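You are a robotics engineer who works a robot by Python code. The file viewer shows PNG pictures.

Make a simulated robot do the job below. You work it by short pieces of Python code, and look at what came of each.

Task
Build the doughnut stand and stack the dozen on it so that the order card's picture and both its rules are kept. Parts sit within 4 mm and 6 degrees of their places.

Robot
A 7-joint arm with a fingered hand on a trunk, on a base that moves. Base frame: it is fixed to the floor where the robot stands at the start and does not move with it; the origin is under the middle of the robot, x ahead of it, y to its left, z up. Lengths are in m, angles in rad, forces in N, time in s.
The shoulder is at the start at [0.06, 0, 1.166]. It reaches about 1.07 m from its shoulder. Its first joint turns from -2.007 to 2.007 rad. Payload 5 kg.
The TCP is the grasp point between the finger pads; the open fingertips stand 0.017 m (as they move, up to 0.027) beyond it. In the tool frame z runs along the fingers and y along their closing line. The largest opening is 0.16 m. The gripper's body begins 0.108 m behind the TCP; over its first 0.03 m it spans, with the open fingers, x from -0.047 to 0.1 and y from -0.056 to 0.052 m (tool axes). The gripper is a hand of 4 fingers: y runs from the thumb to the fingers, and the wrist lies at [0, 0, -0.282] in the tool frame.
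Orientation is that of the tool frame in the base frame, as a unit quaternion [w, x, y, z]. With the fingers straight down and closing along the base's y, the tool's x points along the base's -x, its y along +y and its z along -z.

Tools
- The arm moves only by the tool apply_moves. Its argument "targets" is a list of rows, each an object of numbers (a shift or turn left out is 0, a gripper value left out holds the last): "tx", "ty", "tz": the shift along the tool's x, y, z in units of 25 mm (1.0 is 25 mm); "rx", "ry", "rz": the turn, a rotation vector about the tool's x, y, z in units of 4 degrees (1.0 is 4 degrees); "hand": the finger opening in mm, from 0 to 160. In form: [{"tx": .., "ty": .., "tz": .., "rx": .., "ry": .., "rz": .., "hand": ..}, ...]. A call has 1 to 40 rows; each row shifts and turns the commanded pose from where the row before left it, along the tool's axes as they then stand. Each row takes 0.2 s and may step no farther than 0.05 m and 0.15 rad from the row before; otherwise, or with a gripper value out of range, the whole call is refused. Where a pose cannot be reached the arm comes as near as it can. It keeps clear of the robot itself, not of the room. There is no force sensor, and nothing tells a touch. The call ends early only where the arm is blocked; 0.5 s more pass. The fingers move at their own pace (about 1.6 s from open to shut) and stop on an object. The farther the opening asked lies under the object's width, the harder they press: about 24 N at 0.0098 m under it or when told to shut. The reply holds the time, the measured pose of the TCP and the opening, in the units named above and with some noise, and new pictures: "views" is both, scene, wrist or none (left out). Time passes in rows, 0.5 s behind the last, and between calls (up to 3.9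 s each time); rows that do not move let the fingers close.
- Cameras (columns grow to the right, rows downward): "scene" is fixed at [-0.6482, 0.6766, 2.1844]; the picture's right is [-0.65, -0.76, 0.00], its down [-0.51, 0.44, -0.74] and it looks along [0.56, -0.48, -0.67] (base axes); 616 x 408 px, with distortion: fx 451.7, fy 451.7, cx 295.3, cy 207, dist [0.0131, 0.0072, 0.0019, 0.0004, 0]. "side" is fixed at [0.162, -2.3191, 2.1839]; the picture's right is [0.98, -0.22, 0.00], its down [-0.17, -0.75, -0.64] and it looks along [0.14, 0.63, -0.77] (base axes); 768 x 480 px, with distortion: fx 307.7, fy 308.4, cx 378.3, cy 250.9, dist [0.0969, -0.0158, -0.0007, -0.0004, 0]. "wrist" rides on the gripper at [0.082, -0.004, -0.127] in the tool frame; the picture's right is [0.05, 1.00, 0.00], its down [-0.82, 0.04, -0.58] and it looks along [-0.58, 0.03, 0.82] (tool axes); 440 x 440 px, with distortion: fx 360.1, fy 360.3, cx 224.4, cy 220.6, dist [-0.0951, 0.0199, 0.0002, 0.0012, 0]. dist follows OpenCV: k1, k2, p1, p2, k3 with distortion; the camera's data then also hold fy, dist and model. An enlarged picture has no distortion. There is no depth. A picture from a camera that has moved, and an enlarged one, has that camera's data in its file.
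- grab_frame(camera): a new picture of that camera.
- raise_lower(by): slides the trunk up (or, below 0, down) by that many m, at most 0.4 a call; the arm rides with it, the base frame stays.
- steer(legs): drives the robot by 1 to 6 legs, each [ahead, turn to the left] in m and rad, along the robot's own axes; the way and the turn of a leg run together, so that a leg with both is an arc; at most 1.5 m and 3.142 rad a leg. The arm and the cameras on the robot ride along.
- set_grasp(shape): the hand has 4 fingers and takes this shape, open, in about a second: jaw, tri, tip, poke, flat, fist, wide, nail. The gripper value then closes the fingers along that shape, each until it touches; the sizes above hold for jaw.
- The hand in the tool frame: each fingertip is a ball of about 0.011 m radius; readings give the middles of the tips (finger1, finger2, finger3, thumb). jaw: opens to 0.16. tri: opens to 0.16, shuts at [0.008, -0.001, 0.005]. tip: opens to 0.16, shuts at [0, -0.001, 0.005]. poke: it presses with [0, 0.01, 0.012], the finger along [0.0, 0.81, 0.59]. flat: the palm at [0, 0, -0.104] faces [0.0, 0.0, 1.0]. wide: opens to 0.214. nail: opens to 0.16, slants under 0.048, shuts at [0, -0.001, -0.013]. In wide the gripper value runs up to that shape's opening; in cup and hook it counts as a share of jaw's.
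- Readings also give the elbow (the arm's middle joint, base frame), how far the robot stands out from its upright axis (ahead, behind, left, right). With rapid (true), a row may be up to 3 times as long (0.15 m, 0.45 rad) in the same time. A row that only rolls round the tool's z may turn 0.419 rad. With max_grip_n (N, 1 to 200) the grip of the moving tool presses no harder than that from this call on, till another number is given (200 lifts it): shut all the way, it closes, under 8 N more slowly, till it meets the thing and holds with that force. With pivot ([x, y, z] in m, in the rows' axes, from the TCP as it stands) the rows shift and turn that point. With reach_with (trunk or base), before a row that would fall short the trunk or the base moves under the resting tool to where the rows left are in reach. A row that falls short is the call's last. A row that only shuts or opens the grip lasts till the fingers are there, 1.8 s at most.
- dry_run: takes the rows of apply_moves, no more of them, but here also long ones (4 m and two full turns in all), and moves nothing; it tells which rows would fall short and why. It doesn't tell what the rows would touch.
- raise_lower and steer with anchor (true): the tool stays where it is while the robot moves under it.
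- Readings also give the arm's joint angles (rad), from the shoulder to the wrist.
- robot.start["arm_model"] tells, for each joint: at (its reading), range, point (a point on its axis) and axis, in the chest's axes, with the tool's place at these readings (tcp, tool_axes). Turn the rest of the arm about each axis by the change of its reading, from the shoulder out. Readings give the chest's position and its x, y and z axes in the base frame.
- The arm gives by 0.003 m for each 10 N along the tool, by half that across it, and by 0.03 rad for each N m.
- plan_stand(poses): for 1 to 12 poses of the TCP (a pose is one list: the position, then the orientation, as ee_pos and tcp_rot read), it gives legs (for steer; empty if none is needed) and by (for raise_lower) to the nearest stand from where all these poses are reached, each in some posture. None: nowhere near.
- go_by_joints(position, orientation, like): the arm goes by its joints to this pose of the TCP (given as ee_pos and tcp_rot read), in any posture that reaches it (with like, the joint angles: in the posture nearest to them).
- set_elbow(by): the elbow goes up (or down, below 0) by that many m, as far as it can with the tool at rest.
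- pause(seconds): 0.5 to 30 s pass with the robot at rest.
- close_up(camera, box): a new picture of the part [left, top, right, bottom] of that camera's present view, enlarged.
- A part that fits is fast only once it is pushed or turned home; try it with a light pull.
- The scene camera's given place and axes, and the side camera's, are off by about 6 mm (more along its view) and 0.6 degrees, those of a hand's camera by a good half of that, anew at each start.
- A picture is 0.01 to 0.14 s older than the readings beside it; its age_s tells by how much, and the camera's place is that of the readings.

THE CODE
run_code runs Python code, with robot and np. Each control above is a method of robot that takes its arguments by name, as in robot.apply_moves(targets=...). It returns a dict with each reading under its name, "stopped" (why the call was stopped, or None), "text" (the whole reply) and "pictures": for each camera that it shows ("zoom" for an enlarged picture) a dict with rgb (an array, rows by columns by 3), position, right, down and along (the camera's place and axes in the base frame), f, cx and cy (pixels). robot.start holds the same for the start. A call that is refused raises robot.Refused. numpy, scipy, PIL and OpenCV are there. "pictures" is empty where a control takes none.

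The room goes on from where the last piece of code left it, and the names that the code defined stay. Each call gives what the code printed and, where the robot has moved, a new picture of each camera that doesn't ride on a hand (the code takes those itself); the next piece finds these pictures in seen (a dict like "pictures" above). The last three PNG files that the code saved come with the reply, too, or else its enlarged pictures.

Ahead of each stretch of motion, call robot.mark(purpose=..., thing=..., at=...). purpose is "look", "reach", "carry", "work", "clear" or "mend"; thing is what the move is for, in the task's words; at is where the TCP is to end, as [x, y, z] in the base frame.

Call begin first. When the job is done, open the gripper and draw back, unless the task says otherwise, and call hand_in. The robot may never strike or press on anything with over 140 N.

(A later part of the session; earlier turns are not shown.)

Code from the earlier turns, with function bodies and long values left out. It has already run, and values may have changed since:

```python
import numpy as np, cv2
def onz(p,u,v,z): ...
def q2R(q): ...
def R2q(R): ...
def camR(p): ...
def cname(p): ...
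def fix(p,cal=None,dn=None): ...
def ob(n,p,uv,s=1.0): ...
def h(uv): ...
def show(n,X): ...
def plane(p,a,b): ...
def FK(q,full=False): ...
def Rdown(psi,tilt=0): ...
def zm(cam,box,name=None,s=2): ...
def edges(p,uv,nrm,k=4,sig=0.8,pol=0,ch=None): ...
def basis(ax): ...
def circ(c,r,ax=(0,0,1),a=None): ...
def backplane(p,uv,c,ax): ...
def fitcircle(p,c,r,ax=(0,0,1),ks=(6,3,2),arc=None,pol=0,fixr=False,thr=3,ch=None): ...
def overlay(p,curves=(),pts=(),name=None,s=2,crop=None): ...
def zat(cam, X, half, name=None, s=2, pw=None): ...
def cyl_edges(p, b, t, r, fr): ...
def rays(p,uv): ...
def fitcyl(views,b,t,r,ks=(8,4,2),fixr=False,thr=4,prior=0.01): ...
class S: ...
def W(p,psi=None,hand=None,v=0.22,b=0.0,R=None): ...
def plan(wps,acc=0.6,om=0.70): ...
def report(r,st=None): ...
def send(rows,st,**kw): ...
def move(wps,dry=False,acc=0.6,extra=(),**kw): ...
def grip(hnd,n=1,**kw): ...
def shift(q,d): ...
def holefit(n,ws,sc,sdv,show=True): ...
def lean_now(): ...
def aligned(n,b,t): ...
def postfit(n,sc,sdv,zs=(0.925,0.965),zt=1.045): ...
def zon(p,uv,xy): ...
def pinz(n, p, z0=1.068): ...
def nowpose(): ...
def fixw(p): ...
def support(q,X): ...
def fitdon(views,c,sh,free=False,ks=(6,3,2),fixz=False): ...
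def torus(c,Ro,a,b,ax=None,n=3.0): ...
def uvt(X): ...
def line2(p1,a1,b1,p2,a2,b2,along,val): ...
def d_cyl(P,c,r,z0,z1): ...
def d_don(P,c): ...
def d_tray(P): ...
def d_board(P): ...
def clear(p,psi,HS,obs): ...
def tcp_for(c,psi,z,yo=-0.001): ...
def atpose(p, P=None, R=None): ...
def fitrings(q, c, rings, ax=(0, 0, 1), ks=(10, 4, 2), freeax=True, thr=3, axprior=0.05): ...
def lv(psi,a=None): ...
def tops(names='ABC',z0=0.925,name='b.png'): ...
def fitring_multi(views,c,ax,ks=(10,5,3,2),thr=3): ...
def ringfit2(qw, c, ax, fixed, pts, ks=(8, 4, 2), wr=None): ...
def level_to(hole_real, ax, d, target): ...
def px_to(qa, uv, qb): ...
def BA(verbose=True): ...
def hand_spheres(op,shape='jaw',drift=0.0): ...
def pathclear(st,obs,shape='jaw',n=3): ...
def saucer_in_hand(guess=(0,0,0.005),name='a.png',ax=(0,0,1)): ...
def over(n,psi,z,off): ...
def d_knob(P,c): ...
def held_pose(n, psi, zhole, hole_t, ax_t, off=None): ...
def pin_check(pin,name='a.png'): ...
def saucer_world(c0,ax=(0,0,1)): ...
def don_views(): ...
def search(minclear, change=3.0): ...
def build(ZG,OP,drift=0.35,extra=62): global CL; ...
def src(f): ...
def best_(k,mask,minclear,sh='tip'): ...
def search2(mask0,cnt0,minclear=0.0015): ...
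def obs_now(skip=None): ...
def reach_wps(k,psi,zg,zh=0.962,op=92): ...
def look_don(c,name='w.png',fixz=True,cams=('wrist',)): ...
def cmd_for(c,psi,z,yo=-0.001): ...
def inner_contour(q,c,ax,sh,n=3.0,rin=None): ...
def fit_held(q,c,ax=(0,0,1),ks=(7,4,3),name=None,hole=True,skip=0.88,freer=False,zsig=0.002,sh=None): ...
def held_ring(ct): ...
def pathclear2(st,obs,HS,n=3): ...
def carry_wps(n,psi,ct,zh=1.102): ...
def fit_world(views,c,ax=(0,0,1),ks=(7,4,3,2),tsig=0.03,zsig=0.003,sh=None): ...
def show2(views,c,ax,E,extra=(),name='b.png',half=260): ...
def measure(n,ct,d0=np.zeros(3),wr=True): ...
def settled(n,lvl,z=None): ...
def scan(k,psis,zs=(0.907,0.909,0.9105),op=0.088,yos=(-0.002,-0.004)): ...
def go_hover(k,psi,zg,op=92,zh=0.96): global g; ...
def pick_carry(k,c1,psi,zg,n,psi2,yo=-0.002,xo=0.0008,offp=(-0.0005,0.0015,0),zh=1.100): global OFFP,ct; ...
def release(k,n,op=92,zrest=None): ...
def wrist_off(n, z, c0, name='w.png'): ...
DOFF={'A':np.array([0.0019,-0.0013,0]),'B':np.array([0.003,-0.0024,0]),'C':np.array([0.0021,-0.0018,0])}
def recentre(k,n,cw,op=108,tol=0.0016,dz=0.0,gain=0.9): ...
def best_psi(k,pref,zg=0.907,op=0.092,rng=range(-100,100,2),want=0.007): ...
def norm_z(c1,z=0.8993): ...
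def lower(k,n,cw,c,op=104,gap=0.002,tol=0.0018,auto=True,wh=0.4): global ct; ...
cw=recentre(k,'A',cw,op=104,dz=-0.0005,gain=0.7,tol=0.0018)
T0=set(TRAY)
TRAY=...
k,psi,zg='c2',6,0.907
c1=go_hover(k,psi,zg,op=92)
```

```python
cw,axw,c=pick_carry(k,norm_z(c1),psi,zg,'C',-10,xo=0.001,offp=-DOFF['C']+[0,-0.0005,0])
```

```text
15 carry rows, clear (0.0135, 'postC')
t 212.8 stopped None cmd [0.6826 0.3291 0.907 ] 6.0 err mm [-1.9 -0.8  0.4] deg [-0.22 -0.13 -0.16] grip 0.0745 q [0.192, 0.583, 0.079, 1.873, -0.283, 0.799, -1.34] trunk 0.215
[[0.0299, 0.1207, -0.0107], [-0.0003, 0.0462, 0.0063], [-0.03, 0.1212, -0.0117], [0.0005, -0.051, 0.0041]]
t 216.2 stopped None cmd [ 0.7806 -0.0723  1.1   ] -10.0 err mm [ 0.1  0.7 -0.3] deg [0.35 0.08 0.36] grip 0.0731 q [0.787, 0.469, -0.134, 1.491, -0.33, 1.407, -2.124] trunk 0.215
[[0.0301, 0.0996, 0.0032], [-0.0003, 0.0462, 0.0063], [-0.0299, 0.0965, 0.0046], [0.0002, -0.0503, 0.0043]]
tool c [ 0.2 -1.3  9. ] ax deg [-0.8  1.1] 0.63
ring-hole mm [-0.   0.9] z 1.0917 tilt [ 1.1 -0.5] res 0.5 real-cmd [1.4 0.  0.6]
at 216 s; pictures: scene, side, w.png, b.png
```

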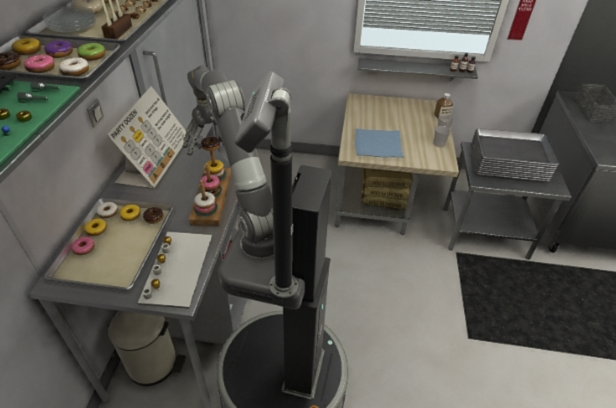

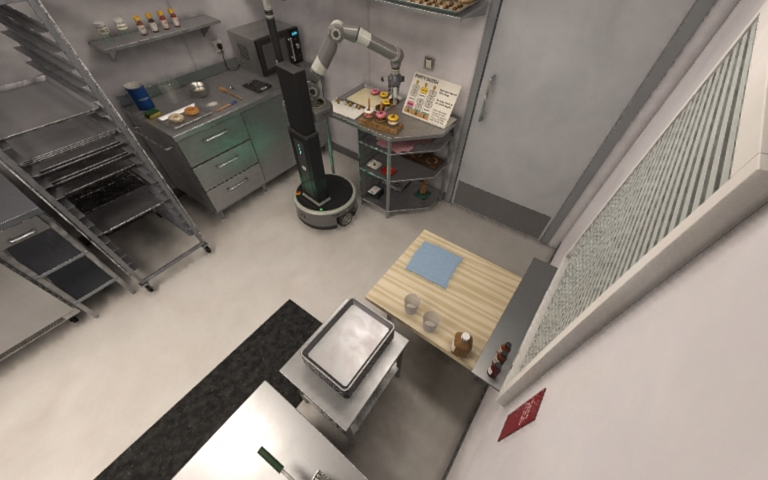

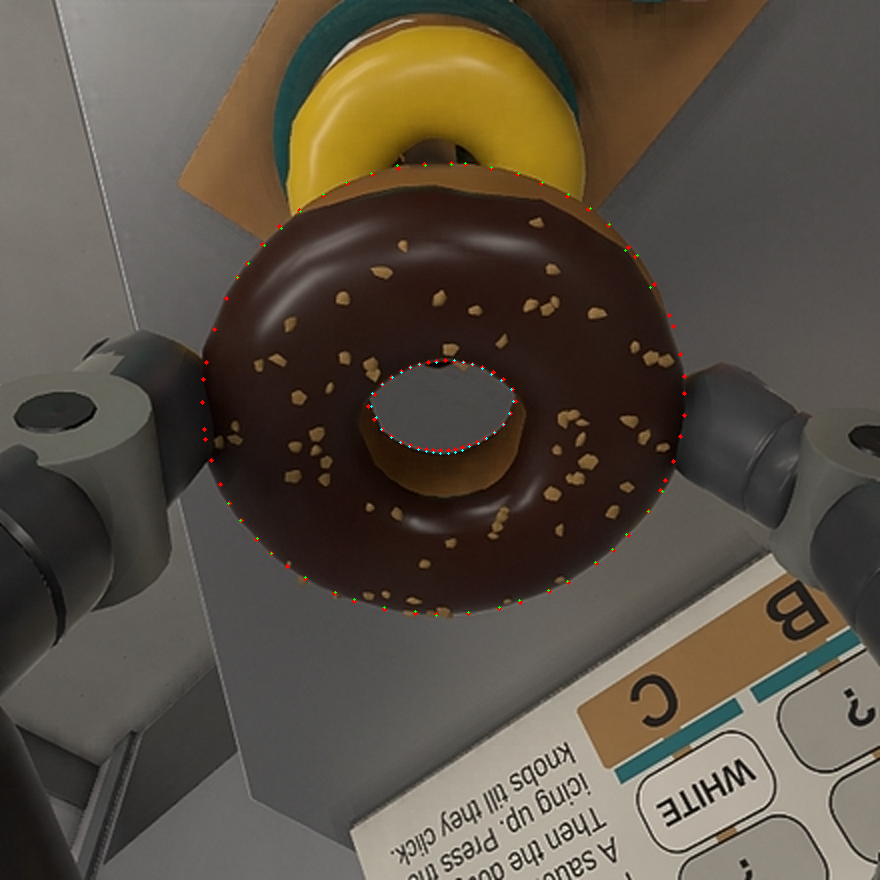

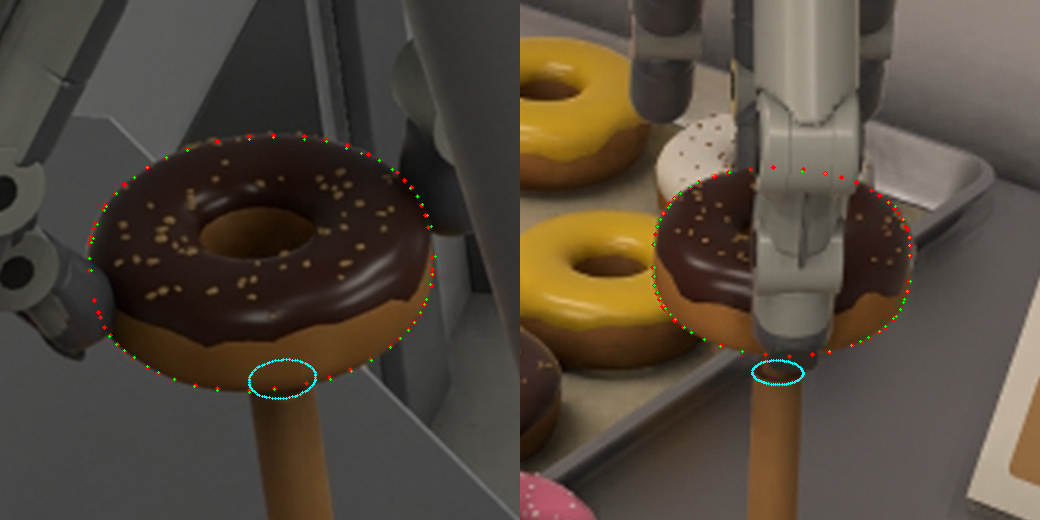

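```python
cw=lower(k,'C',cw,c,gap=0.001,wh=0.6)
```

```text
t 217.9 stopped None cmd [ 0.7805 -0.073   1.0075] -10.0 err mm [ 0.1 -0.   1.1] deg [-0.11  0.01  0.13] grip 0.0731 q [0.792, 0.56, -0.122, 1.599, -0.239, 1.155, -2.04] trunk 0.215
ring-hole mm [1.2 0.2] z 0.9985 tilt [0.9 0.7] res 0.45 real-cmd [ 2.7 -0.1  0. ]
t 219.8 stopped None cmd [ 0.7805 -0.073   1.0075] -10.0 err mm [ 0.2 -0.1  1. ] deg [-0.12 -0.1   0.13] grip 0.1031 q [0.794, 0.56, -0.12, 1.599, -0.237, 1.154, -2.042] trunk 0.215
tips [[0.0299, 0.1235, -0.0139], [-0.0002, 0.0621, 0.0063], [-0.0301, 0.1222, -0.0123], [-0.0005, -0.0636, 0.0035]]
settled C 3 mm [1.2 0.4] z 0.9974 tilt [-0.1  0.9] res 0.35
at 220 s; pictures: scene, side, w0.png, w.png, b.png
```

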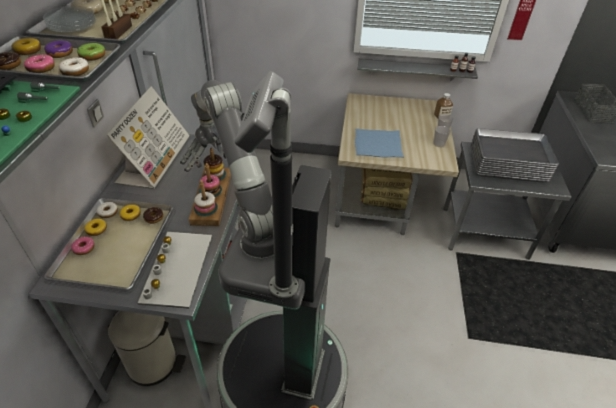

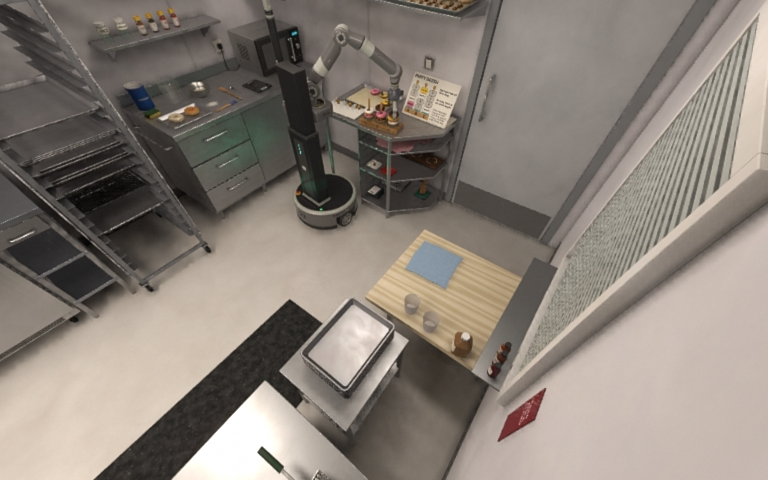

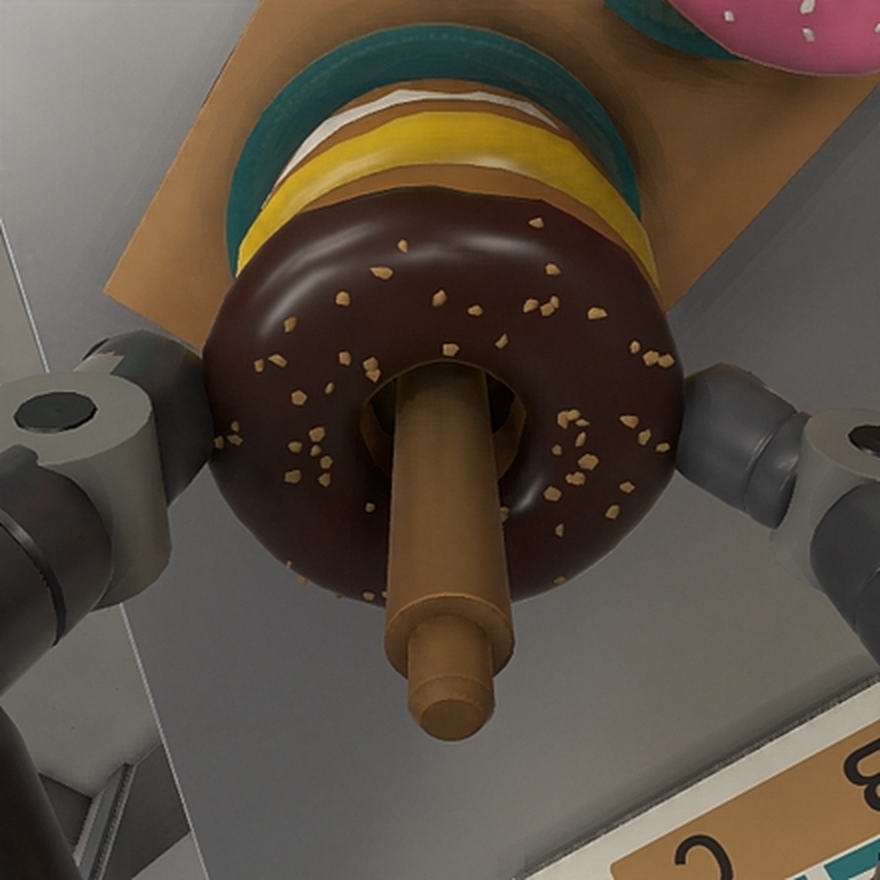

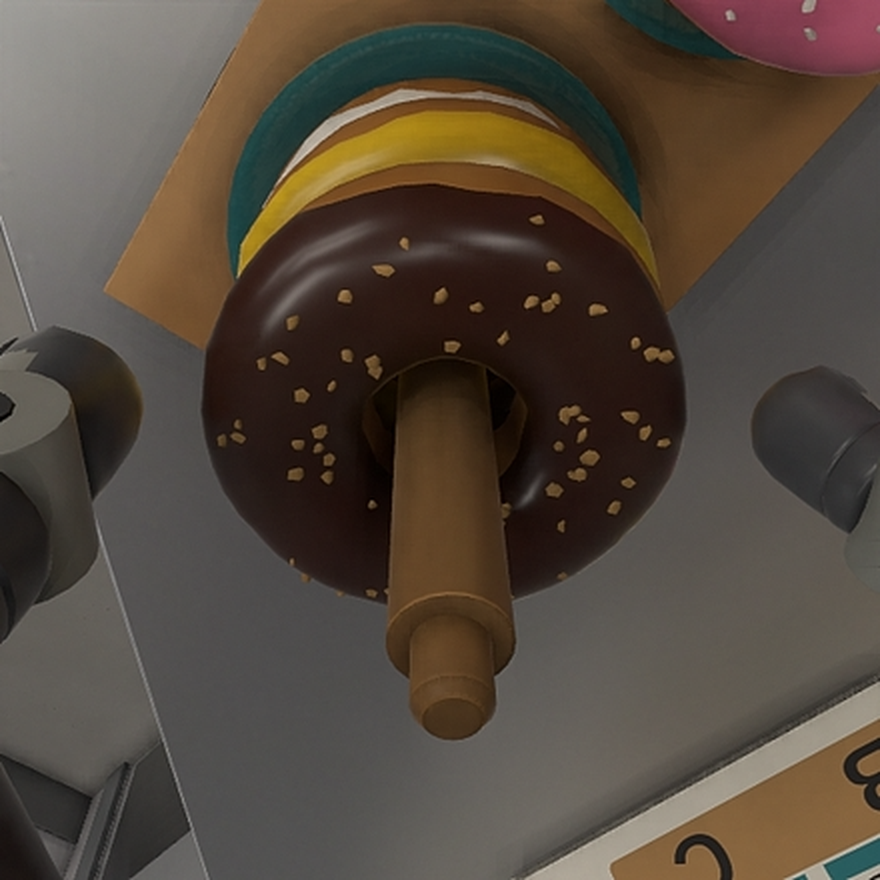

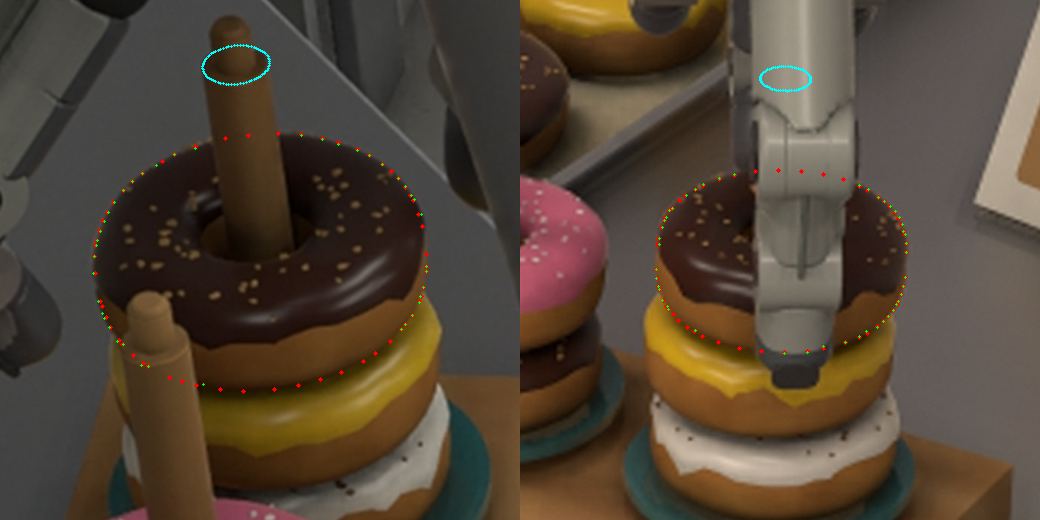

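```python
DOFF['C']=np.array([0.002,-0.0002,0]); DH=0.0285
k,psi,zg='p1',75,0.907
c1=go_hover(k,psi,zg,op=92)
```

```text
20 rows, clear (0.030021025157554553, 'wall') (0.031646223691238824, 'p')
t 224.3 stopped None cmd [0.7676 0.5348 0.96  ] 75.0 err mm [-3.6  1.2 -1. ] deg [-0.23  0.11  0.46] grip 0.0922 q [0.068, 0.958, 0.288, 1.045, -0.649, 1.388, -2.468] trunk 0.215
[[0.0305, 0.1209, -0.0108], [0.0001, 0.057, 0.0058], [-0.0297, 0.1253, -0.0148], [0.0, -0.0589, 0.0032]]
seen (cmd frame) [0.7695 0.5318 0.9005] vs map [ 2.9 -1.8  2.5] tilt [ 0. -0.] res 0.54 in tool [ 2.5 -2.6 59.5]
at 224 s; pictures: scene, side, w.png
```

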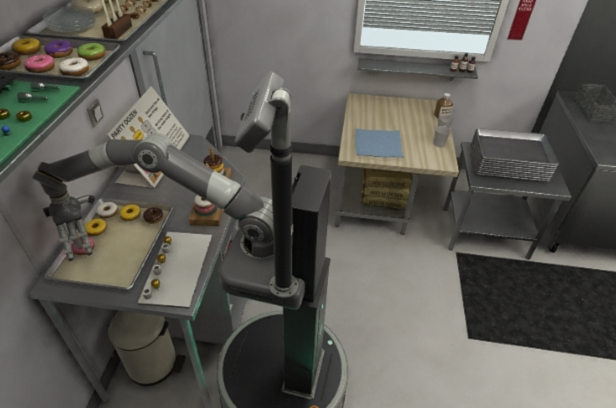

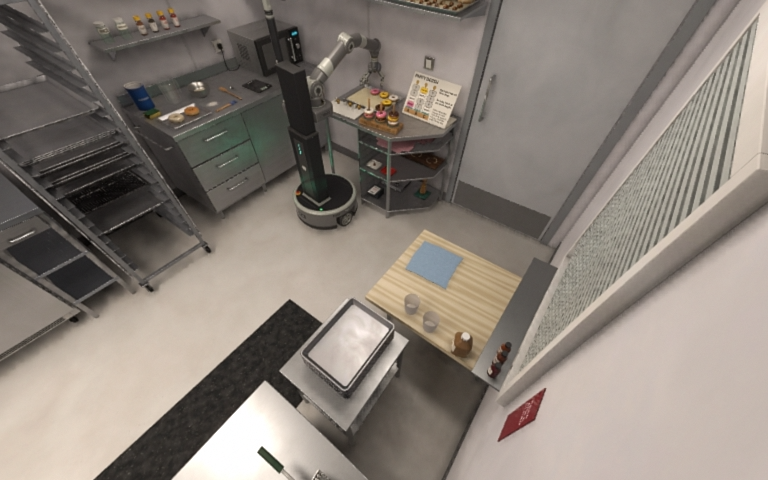

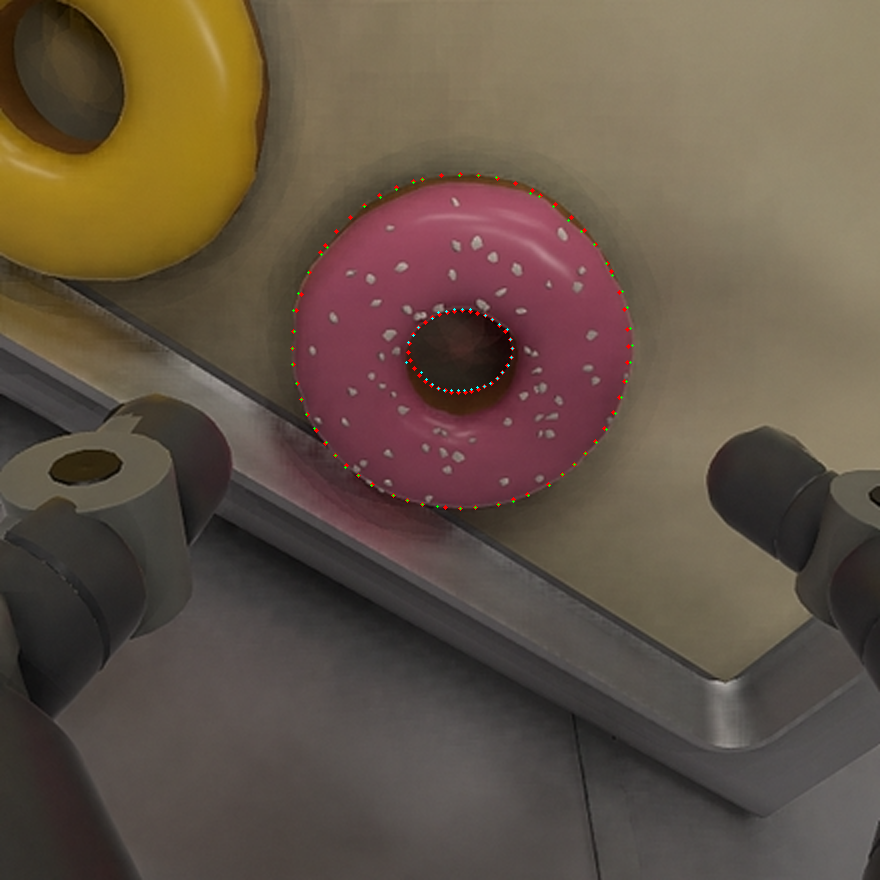

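```python
cw,axw,c=pick_carry(k,norm_z(c1),psi,0.9075,'C',-10,xo=0.0008,yo=-0.0025,offp=-DOFF['C'])
```

```text
19 carry rows, clear (0.0133, 'postC')
t 227.1 stopped None cmd [0.7674 0.5337 0.9075] 75.0 err mm [-2.3  0.4 -0.2] deg [-0.16  0.02  0.46] grip 0.0722 q [0.073, 1.018, 0.288, 1.072, -0.635, 1.285, -2.421] trunk 0.215
[[0.0295, 0.1131, -0.0045], [-0.0002, 0.0452, 0.0063], [-0.03, 0.1129, -0.0045], [-0.0004, -0.05, 0.004]]
t 231.4 stopped None cmd [ 0.7803 -0.0722  1.1005] -10.0 err mm [0.4 0.7 1.1] deg [-0.12 -0.1   0.36] grip 0.0722 q [0.791, 0.466, -0.124, 1.494, -0.339, 1.398, -2.114] trunk 0.215
[[0.0306, 0.0944, 0.0042], [-0.0007, 0.0453, 0.006], [-0.03, 0.0942, 0.005], [-0.0004, -0.05, 0.004]]
tool c [ 1.3 -1.3  9.1] ax deg [0.  1.1] 0.53
ring-hole mm [0.4 1.1] z 1.0914 tilt [-0.2  0.9] res 0.31 real-cmd [ 3.2 -0.2 -0. ]
at 231 s; pictures: scene, side, w.png, b.png
```

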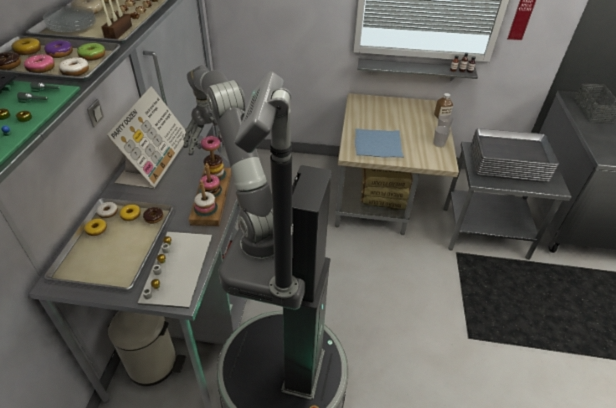

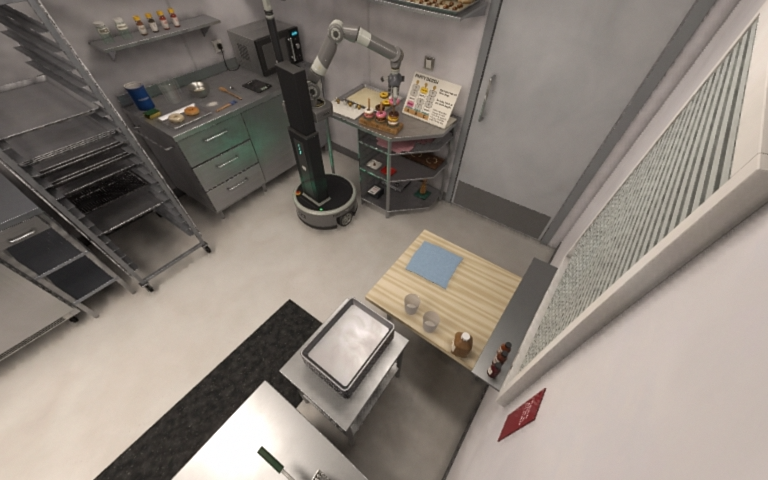

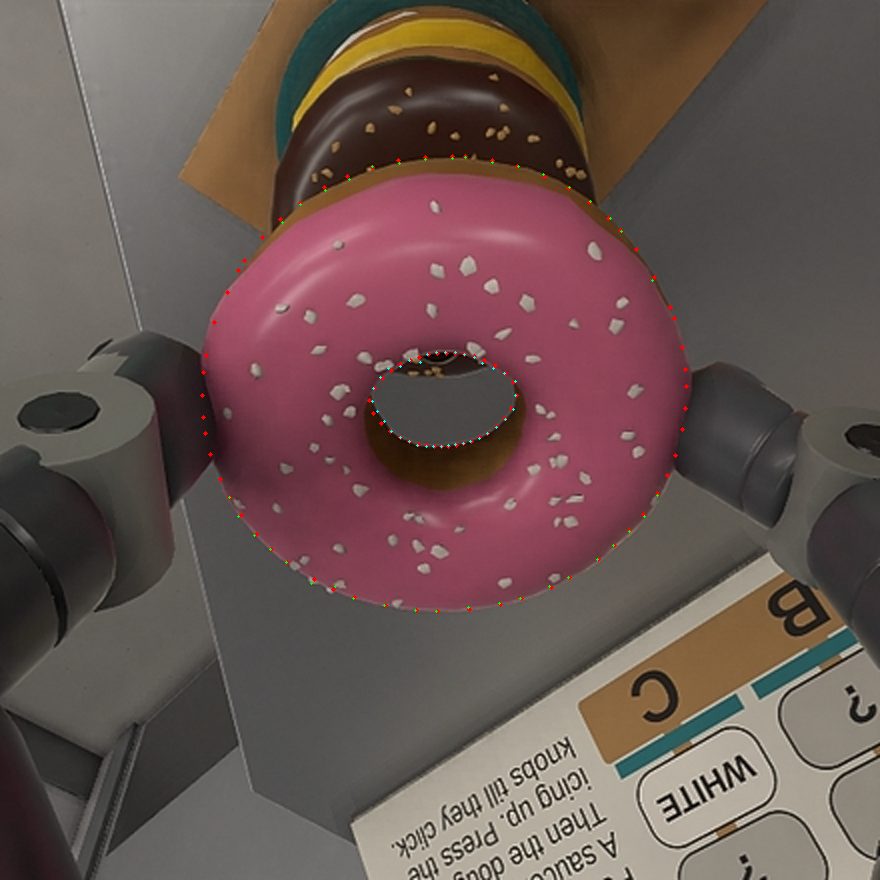

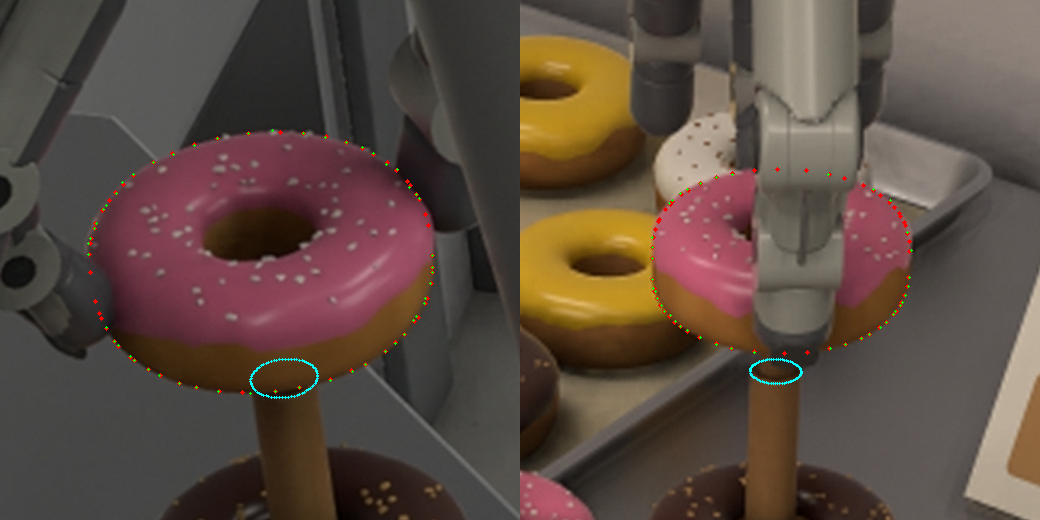

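```python
cw=lower(k,'C',cw,c,gap=0.001,wh=0.6)
```

```text
t 232.9 stopped None cmd [ 0.7803 -0.0733  1.0365] -10.0 err mm [ 1.  -0.2 -1. ] deg [-0.13 -0.22  0.36] grip 0.0722 q [0.799, 0.524, -0.115, 1.576, -0.272, 1.223, -2.061] trunk 0.215
ring-hole mm [ 0.3 -0.4] z 1.0272 tilt [-0.7  0.4] res 0.33 real-cmd [ 3.  -0.6 -0.2]
t 234.6 stopped None cmd [ 0.7803 -0.0733  1.0365] -10.0 err mm [ 0.8 -0.  -0.8] deg [-0.13 -0.22  0.36] grip 0.1039 q [0.799, 0.524, -0.115, 1.576, -0.272, 1.223, -2.061] trunk 0.215
tips [[0.0296, 0.1223, -0.0122], [-0.0005, 0.0612, 0.0067], [-0.0294, 0.1162, -0.0074], [0.0, -0.0655, 0.0031]]
settled C 4 mm [ 0.3 -0.2] z 1.0269 tilt [-0.7  0.1] res 0.34
at 235 s; pictures: scene, side, w0.png, w.png, b.png
```

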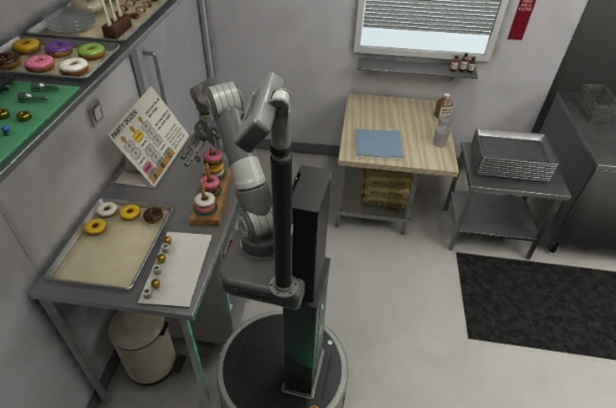

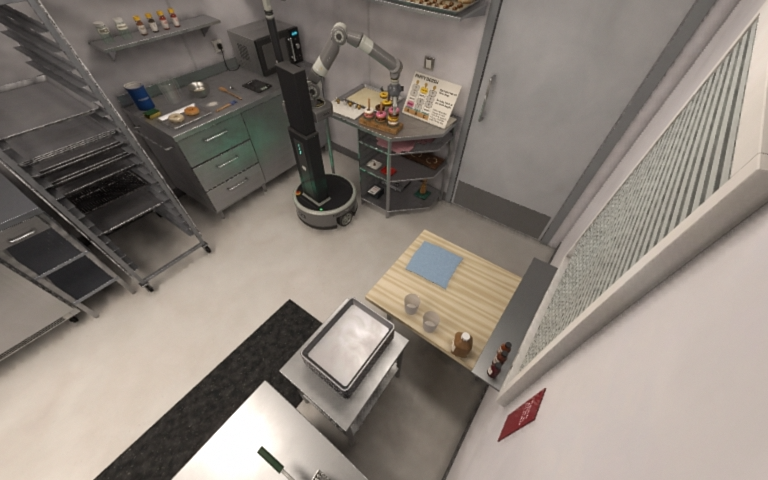

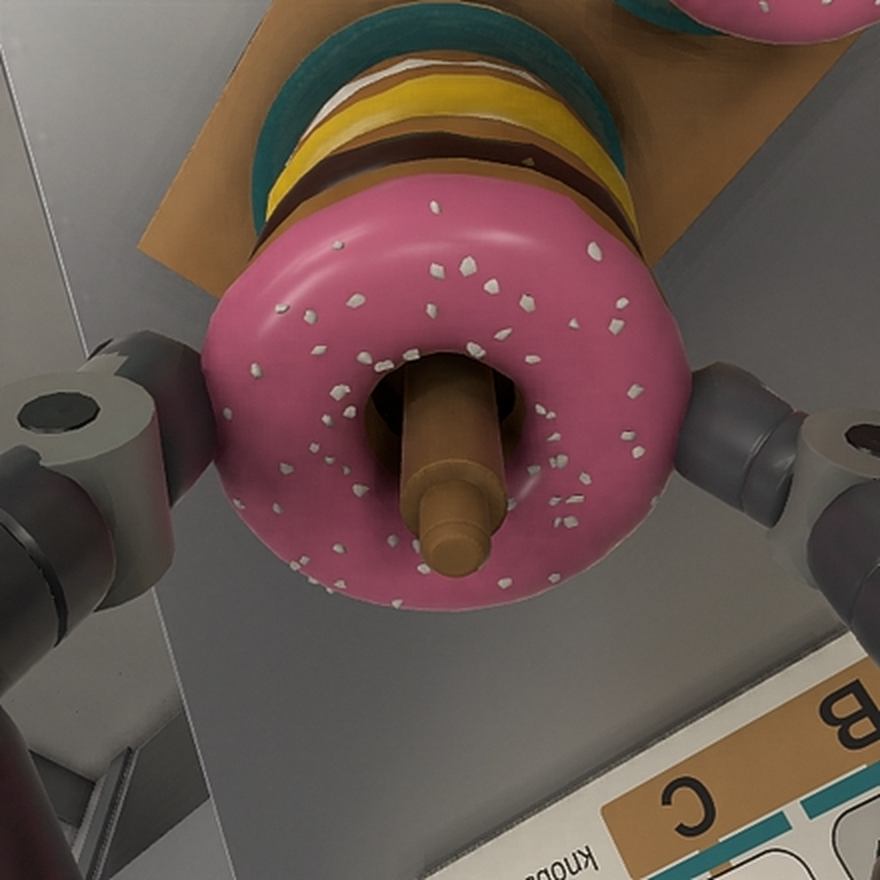

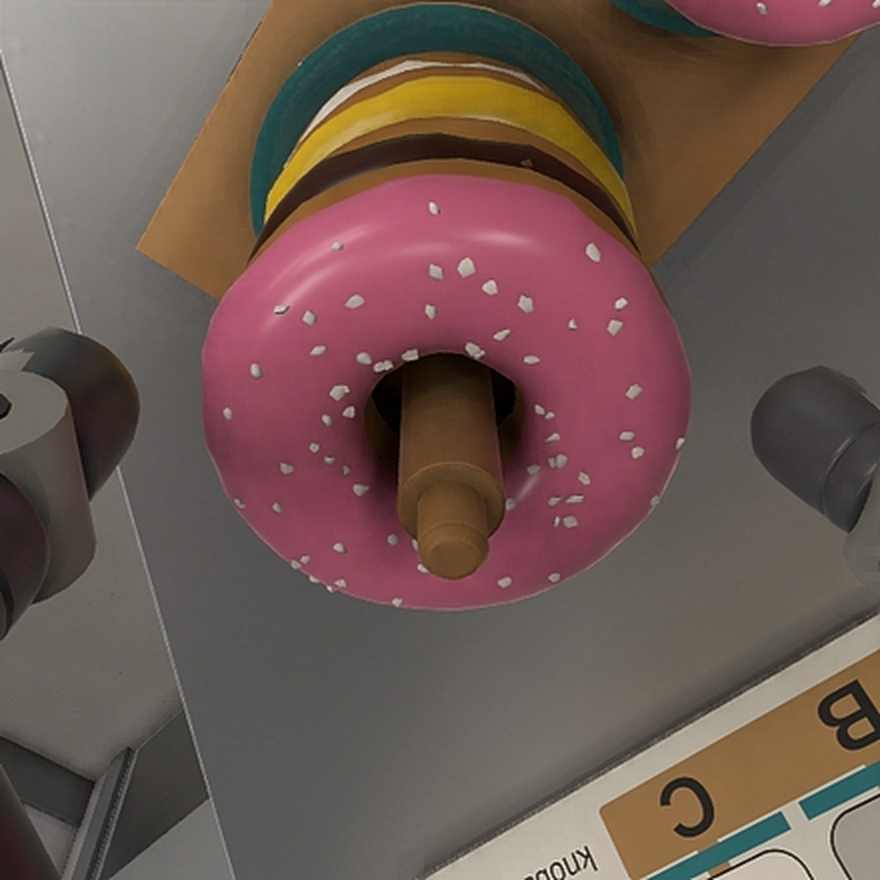

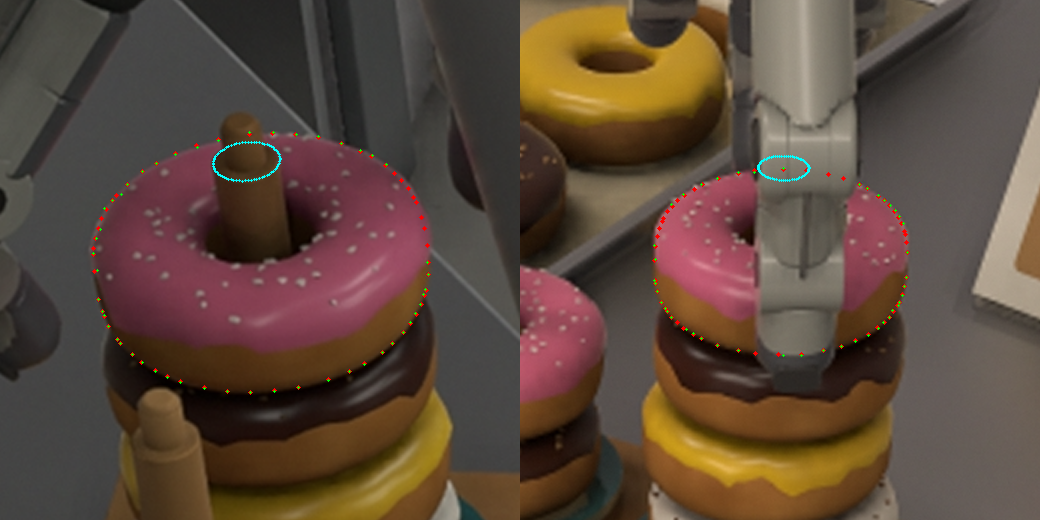

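```python
DH=0.0288
k,psi,zg='y2',74,0.9075
c1=go_hover(k,psi,zg,op=92)
```

```text
18 rows, clear (0.02929530496367546, 'wall') (0.0307142593001472, 'p')
t 238.7 stopped None cmd [0.8339 0.4588 0.96  ] 74.0 err mm [-1.8 -0.8 -1.8] deg [-0.05  0.25  0.15] grip 0.0922 q [0.19, 0.99, 0.262, 0.976, -0.642, 1.426, -2.623] trunk 0.215
[[0.0301, 0.1255, -0.0153], [0.0, 0.0564, 0.0056], [-0.0298, 0.1214, -0.0112], [0.0002, -0.0593, 0.0054]]
seen (cmd frame) [0.834  0.4576 0.8981] vs map [1.2 0.1 0.1] tilt [-0.1 -0.9] res 0.38 in tool [ 1.1 -0.5 61.9]
at 239 s; pictures: scene, side, w.png
```

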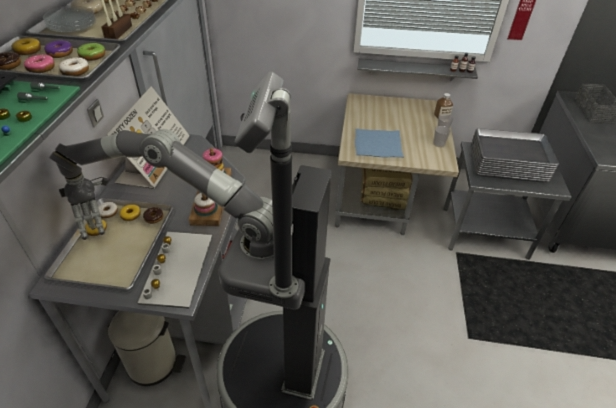

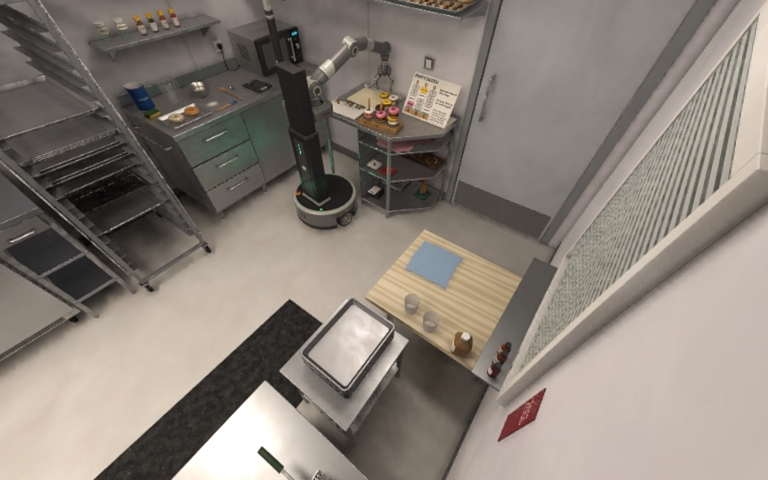

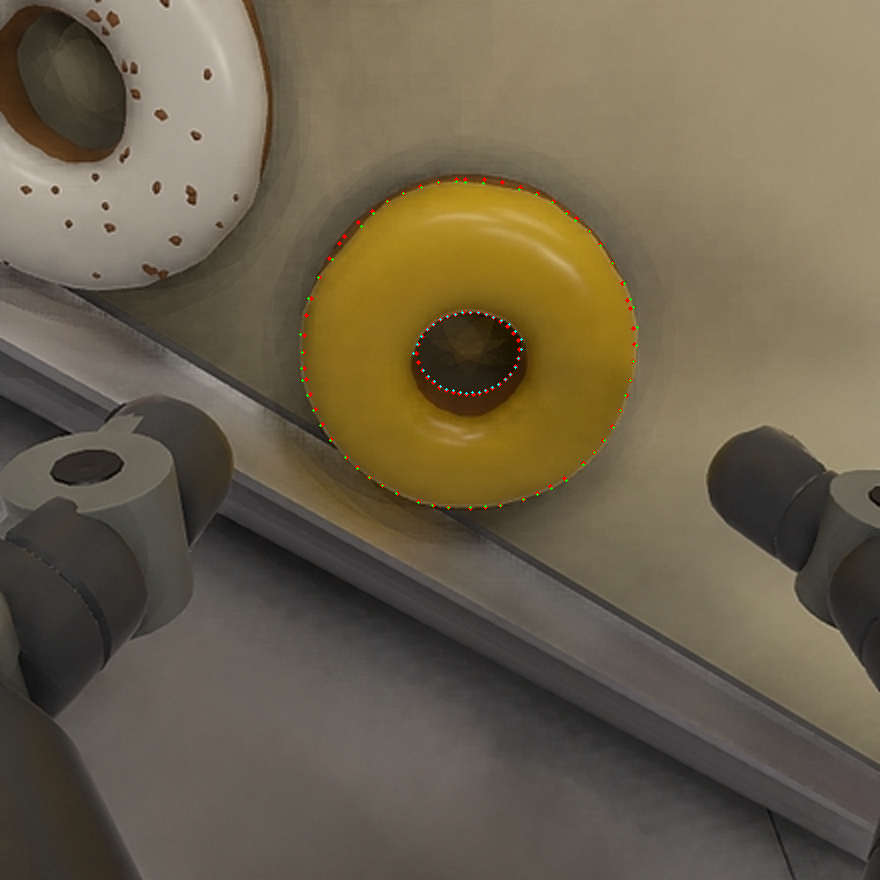

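```python
cw,axw,c=pick_carry(k,norm_z(c1),psi,zg,'A',-10,xo=0.0005,yo=-0.002,offp=-DOFF['A'])
```

```text
16 carry rows, clear (0.0138, 'postA')
t 241.1 stopped None cmd [0.8321 0.4581 0.9075] 74.0 err mm [-0.7  1.5 -0.2] deg [-0.07  0.09  0.15] grip 0.0742 q [0.194, 1.051, 0.264, 1.0, -0.625, 1.323, -2.574] trunk 0.215
[[0.0304, 0.1208, -0.0106], [-0.0001, 0.0463, 0.006], [-0.0305, 0.1196, -0.0122], [-0.0007, -0.051, 0.0037]]
t 245.2 stopped None cmd [0.6189 0.0764 1.1005] -10.0 err mm [-2.  -0.  -0.4] deg [0.02 0.23 0.13] grip 0.0736 q [0.564, 0.019, -0.07, 2.098, -0.33, 1.206, -1.754] trunk 0.215
[[0.0301, 0.095, 0.0042], [-0.0001, 0.0463, 0.006], [-0.0296, 0.0951, 0.0049], [-0.0007, -0.051, 0.0037]]
tool c [ 2.3 -1.2  7.1] ax deg [-0.5  0.5] 0.36
ring-hole mm [-2.8  1.2] z 1.0912 tilt [-0.7 -0.1] res 0.32 real-cmd [ 0.3 -0.1 -2.2]
at 245 s; pictures: scene, side, w.png, b.png
```

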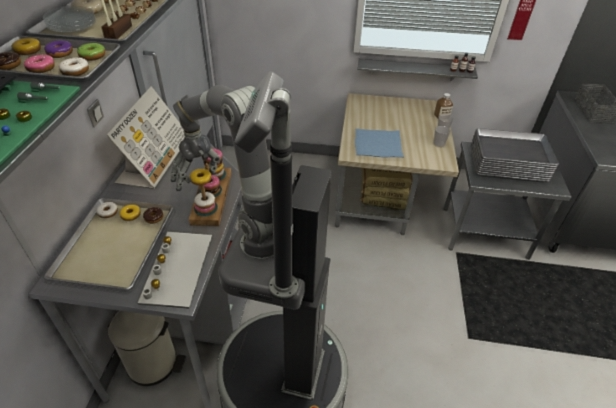

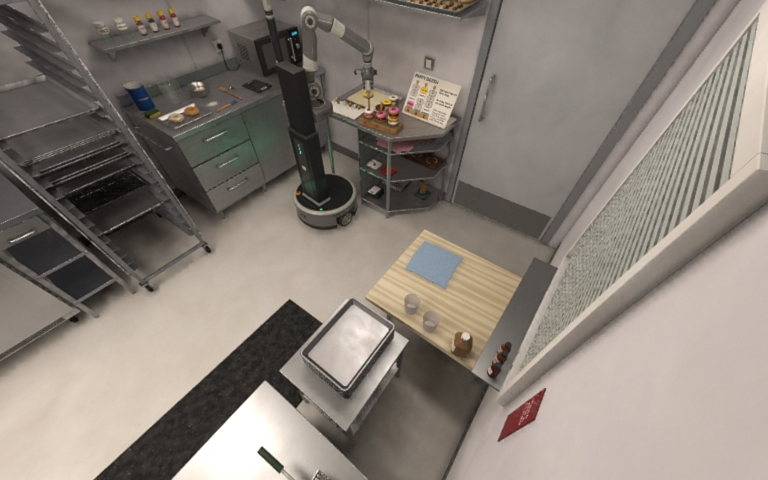

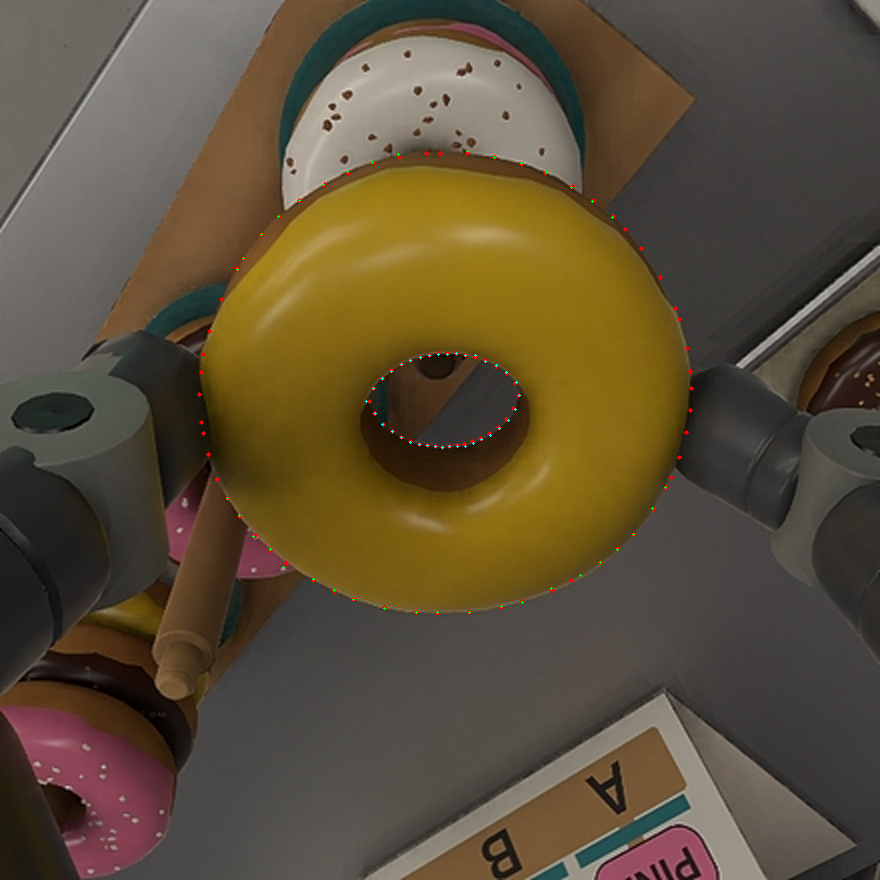

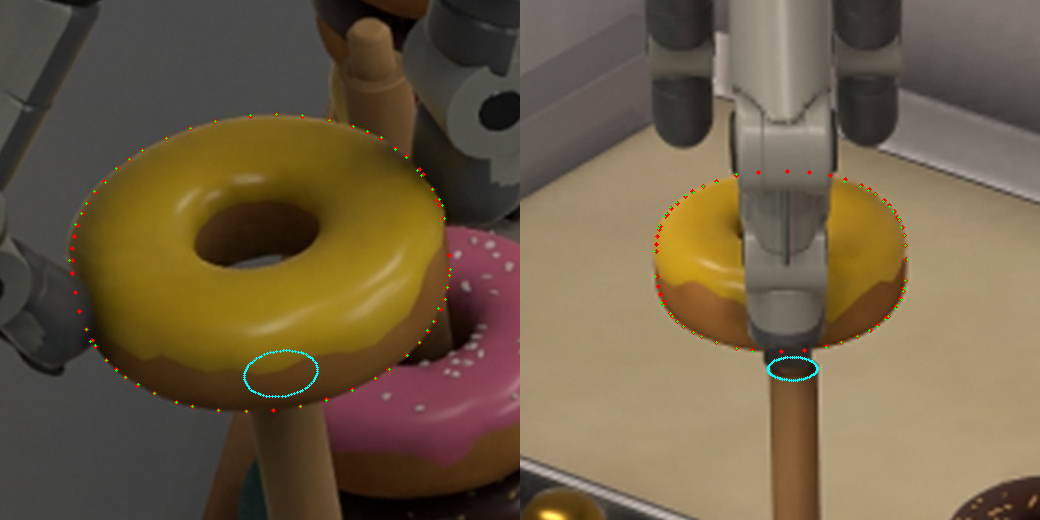

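```python
cw=lower(k,'A',cw,c,gap=0.002,wh=0.4)
```

```text
t 247.3 stopped None cmd [0.6211 0.0753 1.0074] -10.0 err mm [-2.   0.6 -0.6] deg [0.01 0.11 0.13] grip 0.0736 q [0.565, 0.162, -0.075, 2.201, -0.223, 0.909, -1.681] trunk 0.215
ring-hole mm [-0.4 -0.5] z 0.9989 tilt [-1.  -0.1] res 0.35 real-cmd [ 0.5 -0.7 -1.3]
t 248.9 stopped None cmd [0.6211 0.0753 1.0074] -10.0 err mm [-2.   0.6 -0.4] deg [0.02 0.23 0.13] grip 0.1037 q [0.565, 0.162, -0.075, 2.201, -0.223, 0.911, -1.681] trunk 0.215
tips [[0.0304, 0.1238, -0.0139], [-0.0001, 0.0615, 0.0058], [-0.03, 0.1254, -0.0144], [0.0001, -0.0644, 0.0038]]
settled A 3 mm [-0.5 -0.5] z 0.9977 tilt [-0.5  0.5] res 0.46
at 249 s; pictures: scene, side, w0.png, w.png, b.png
```

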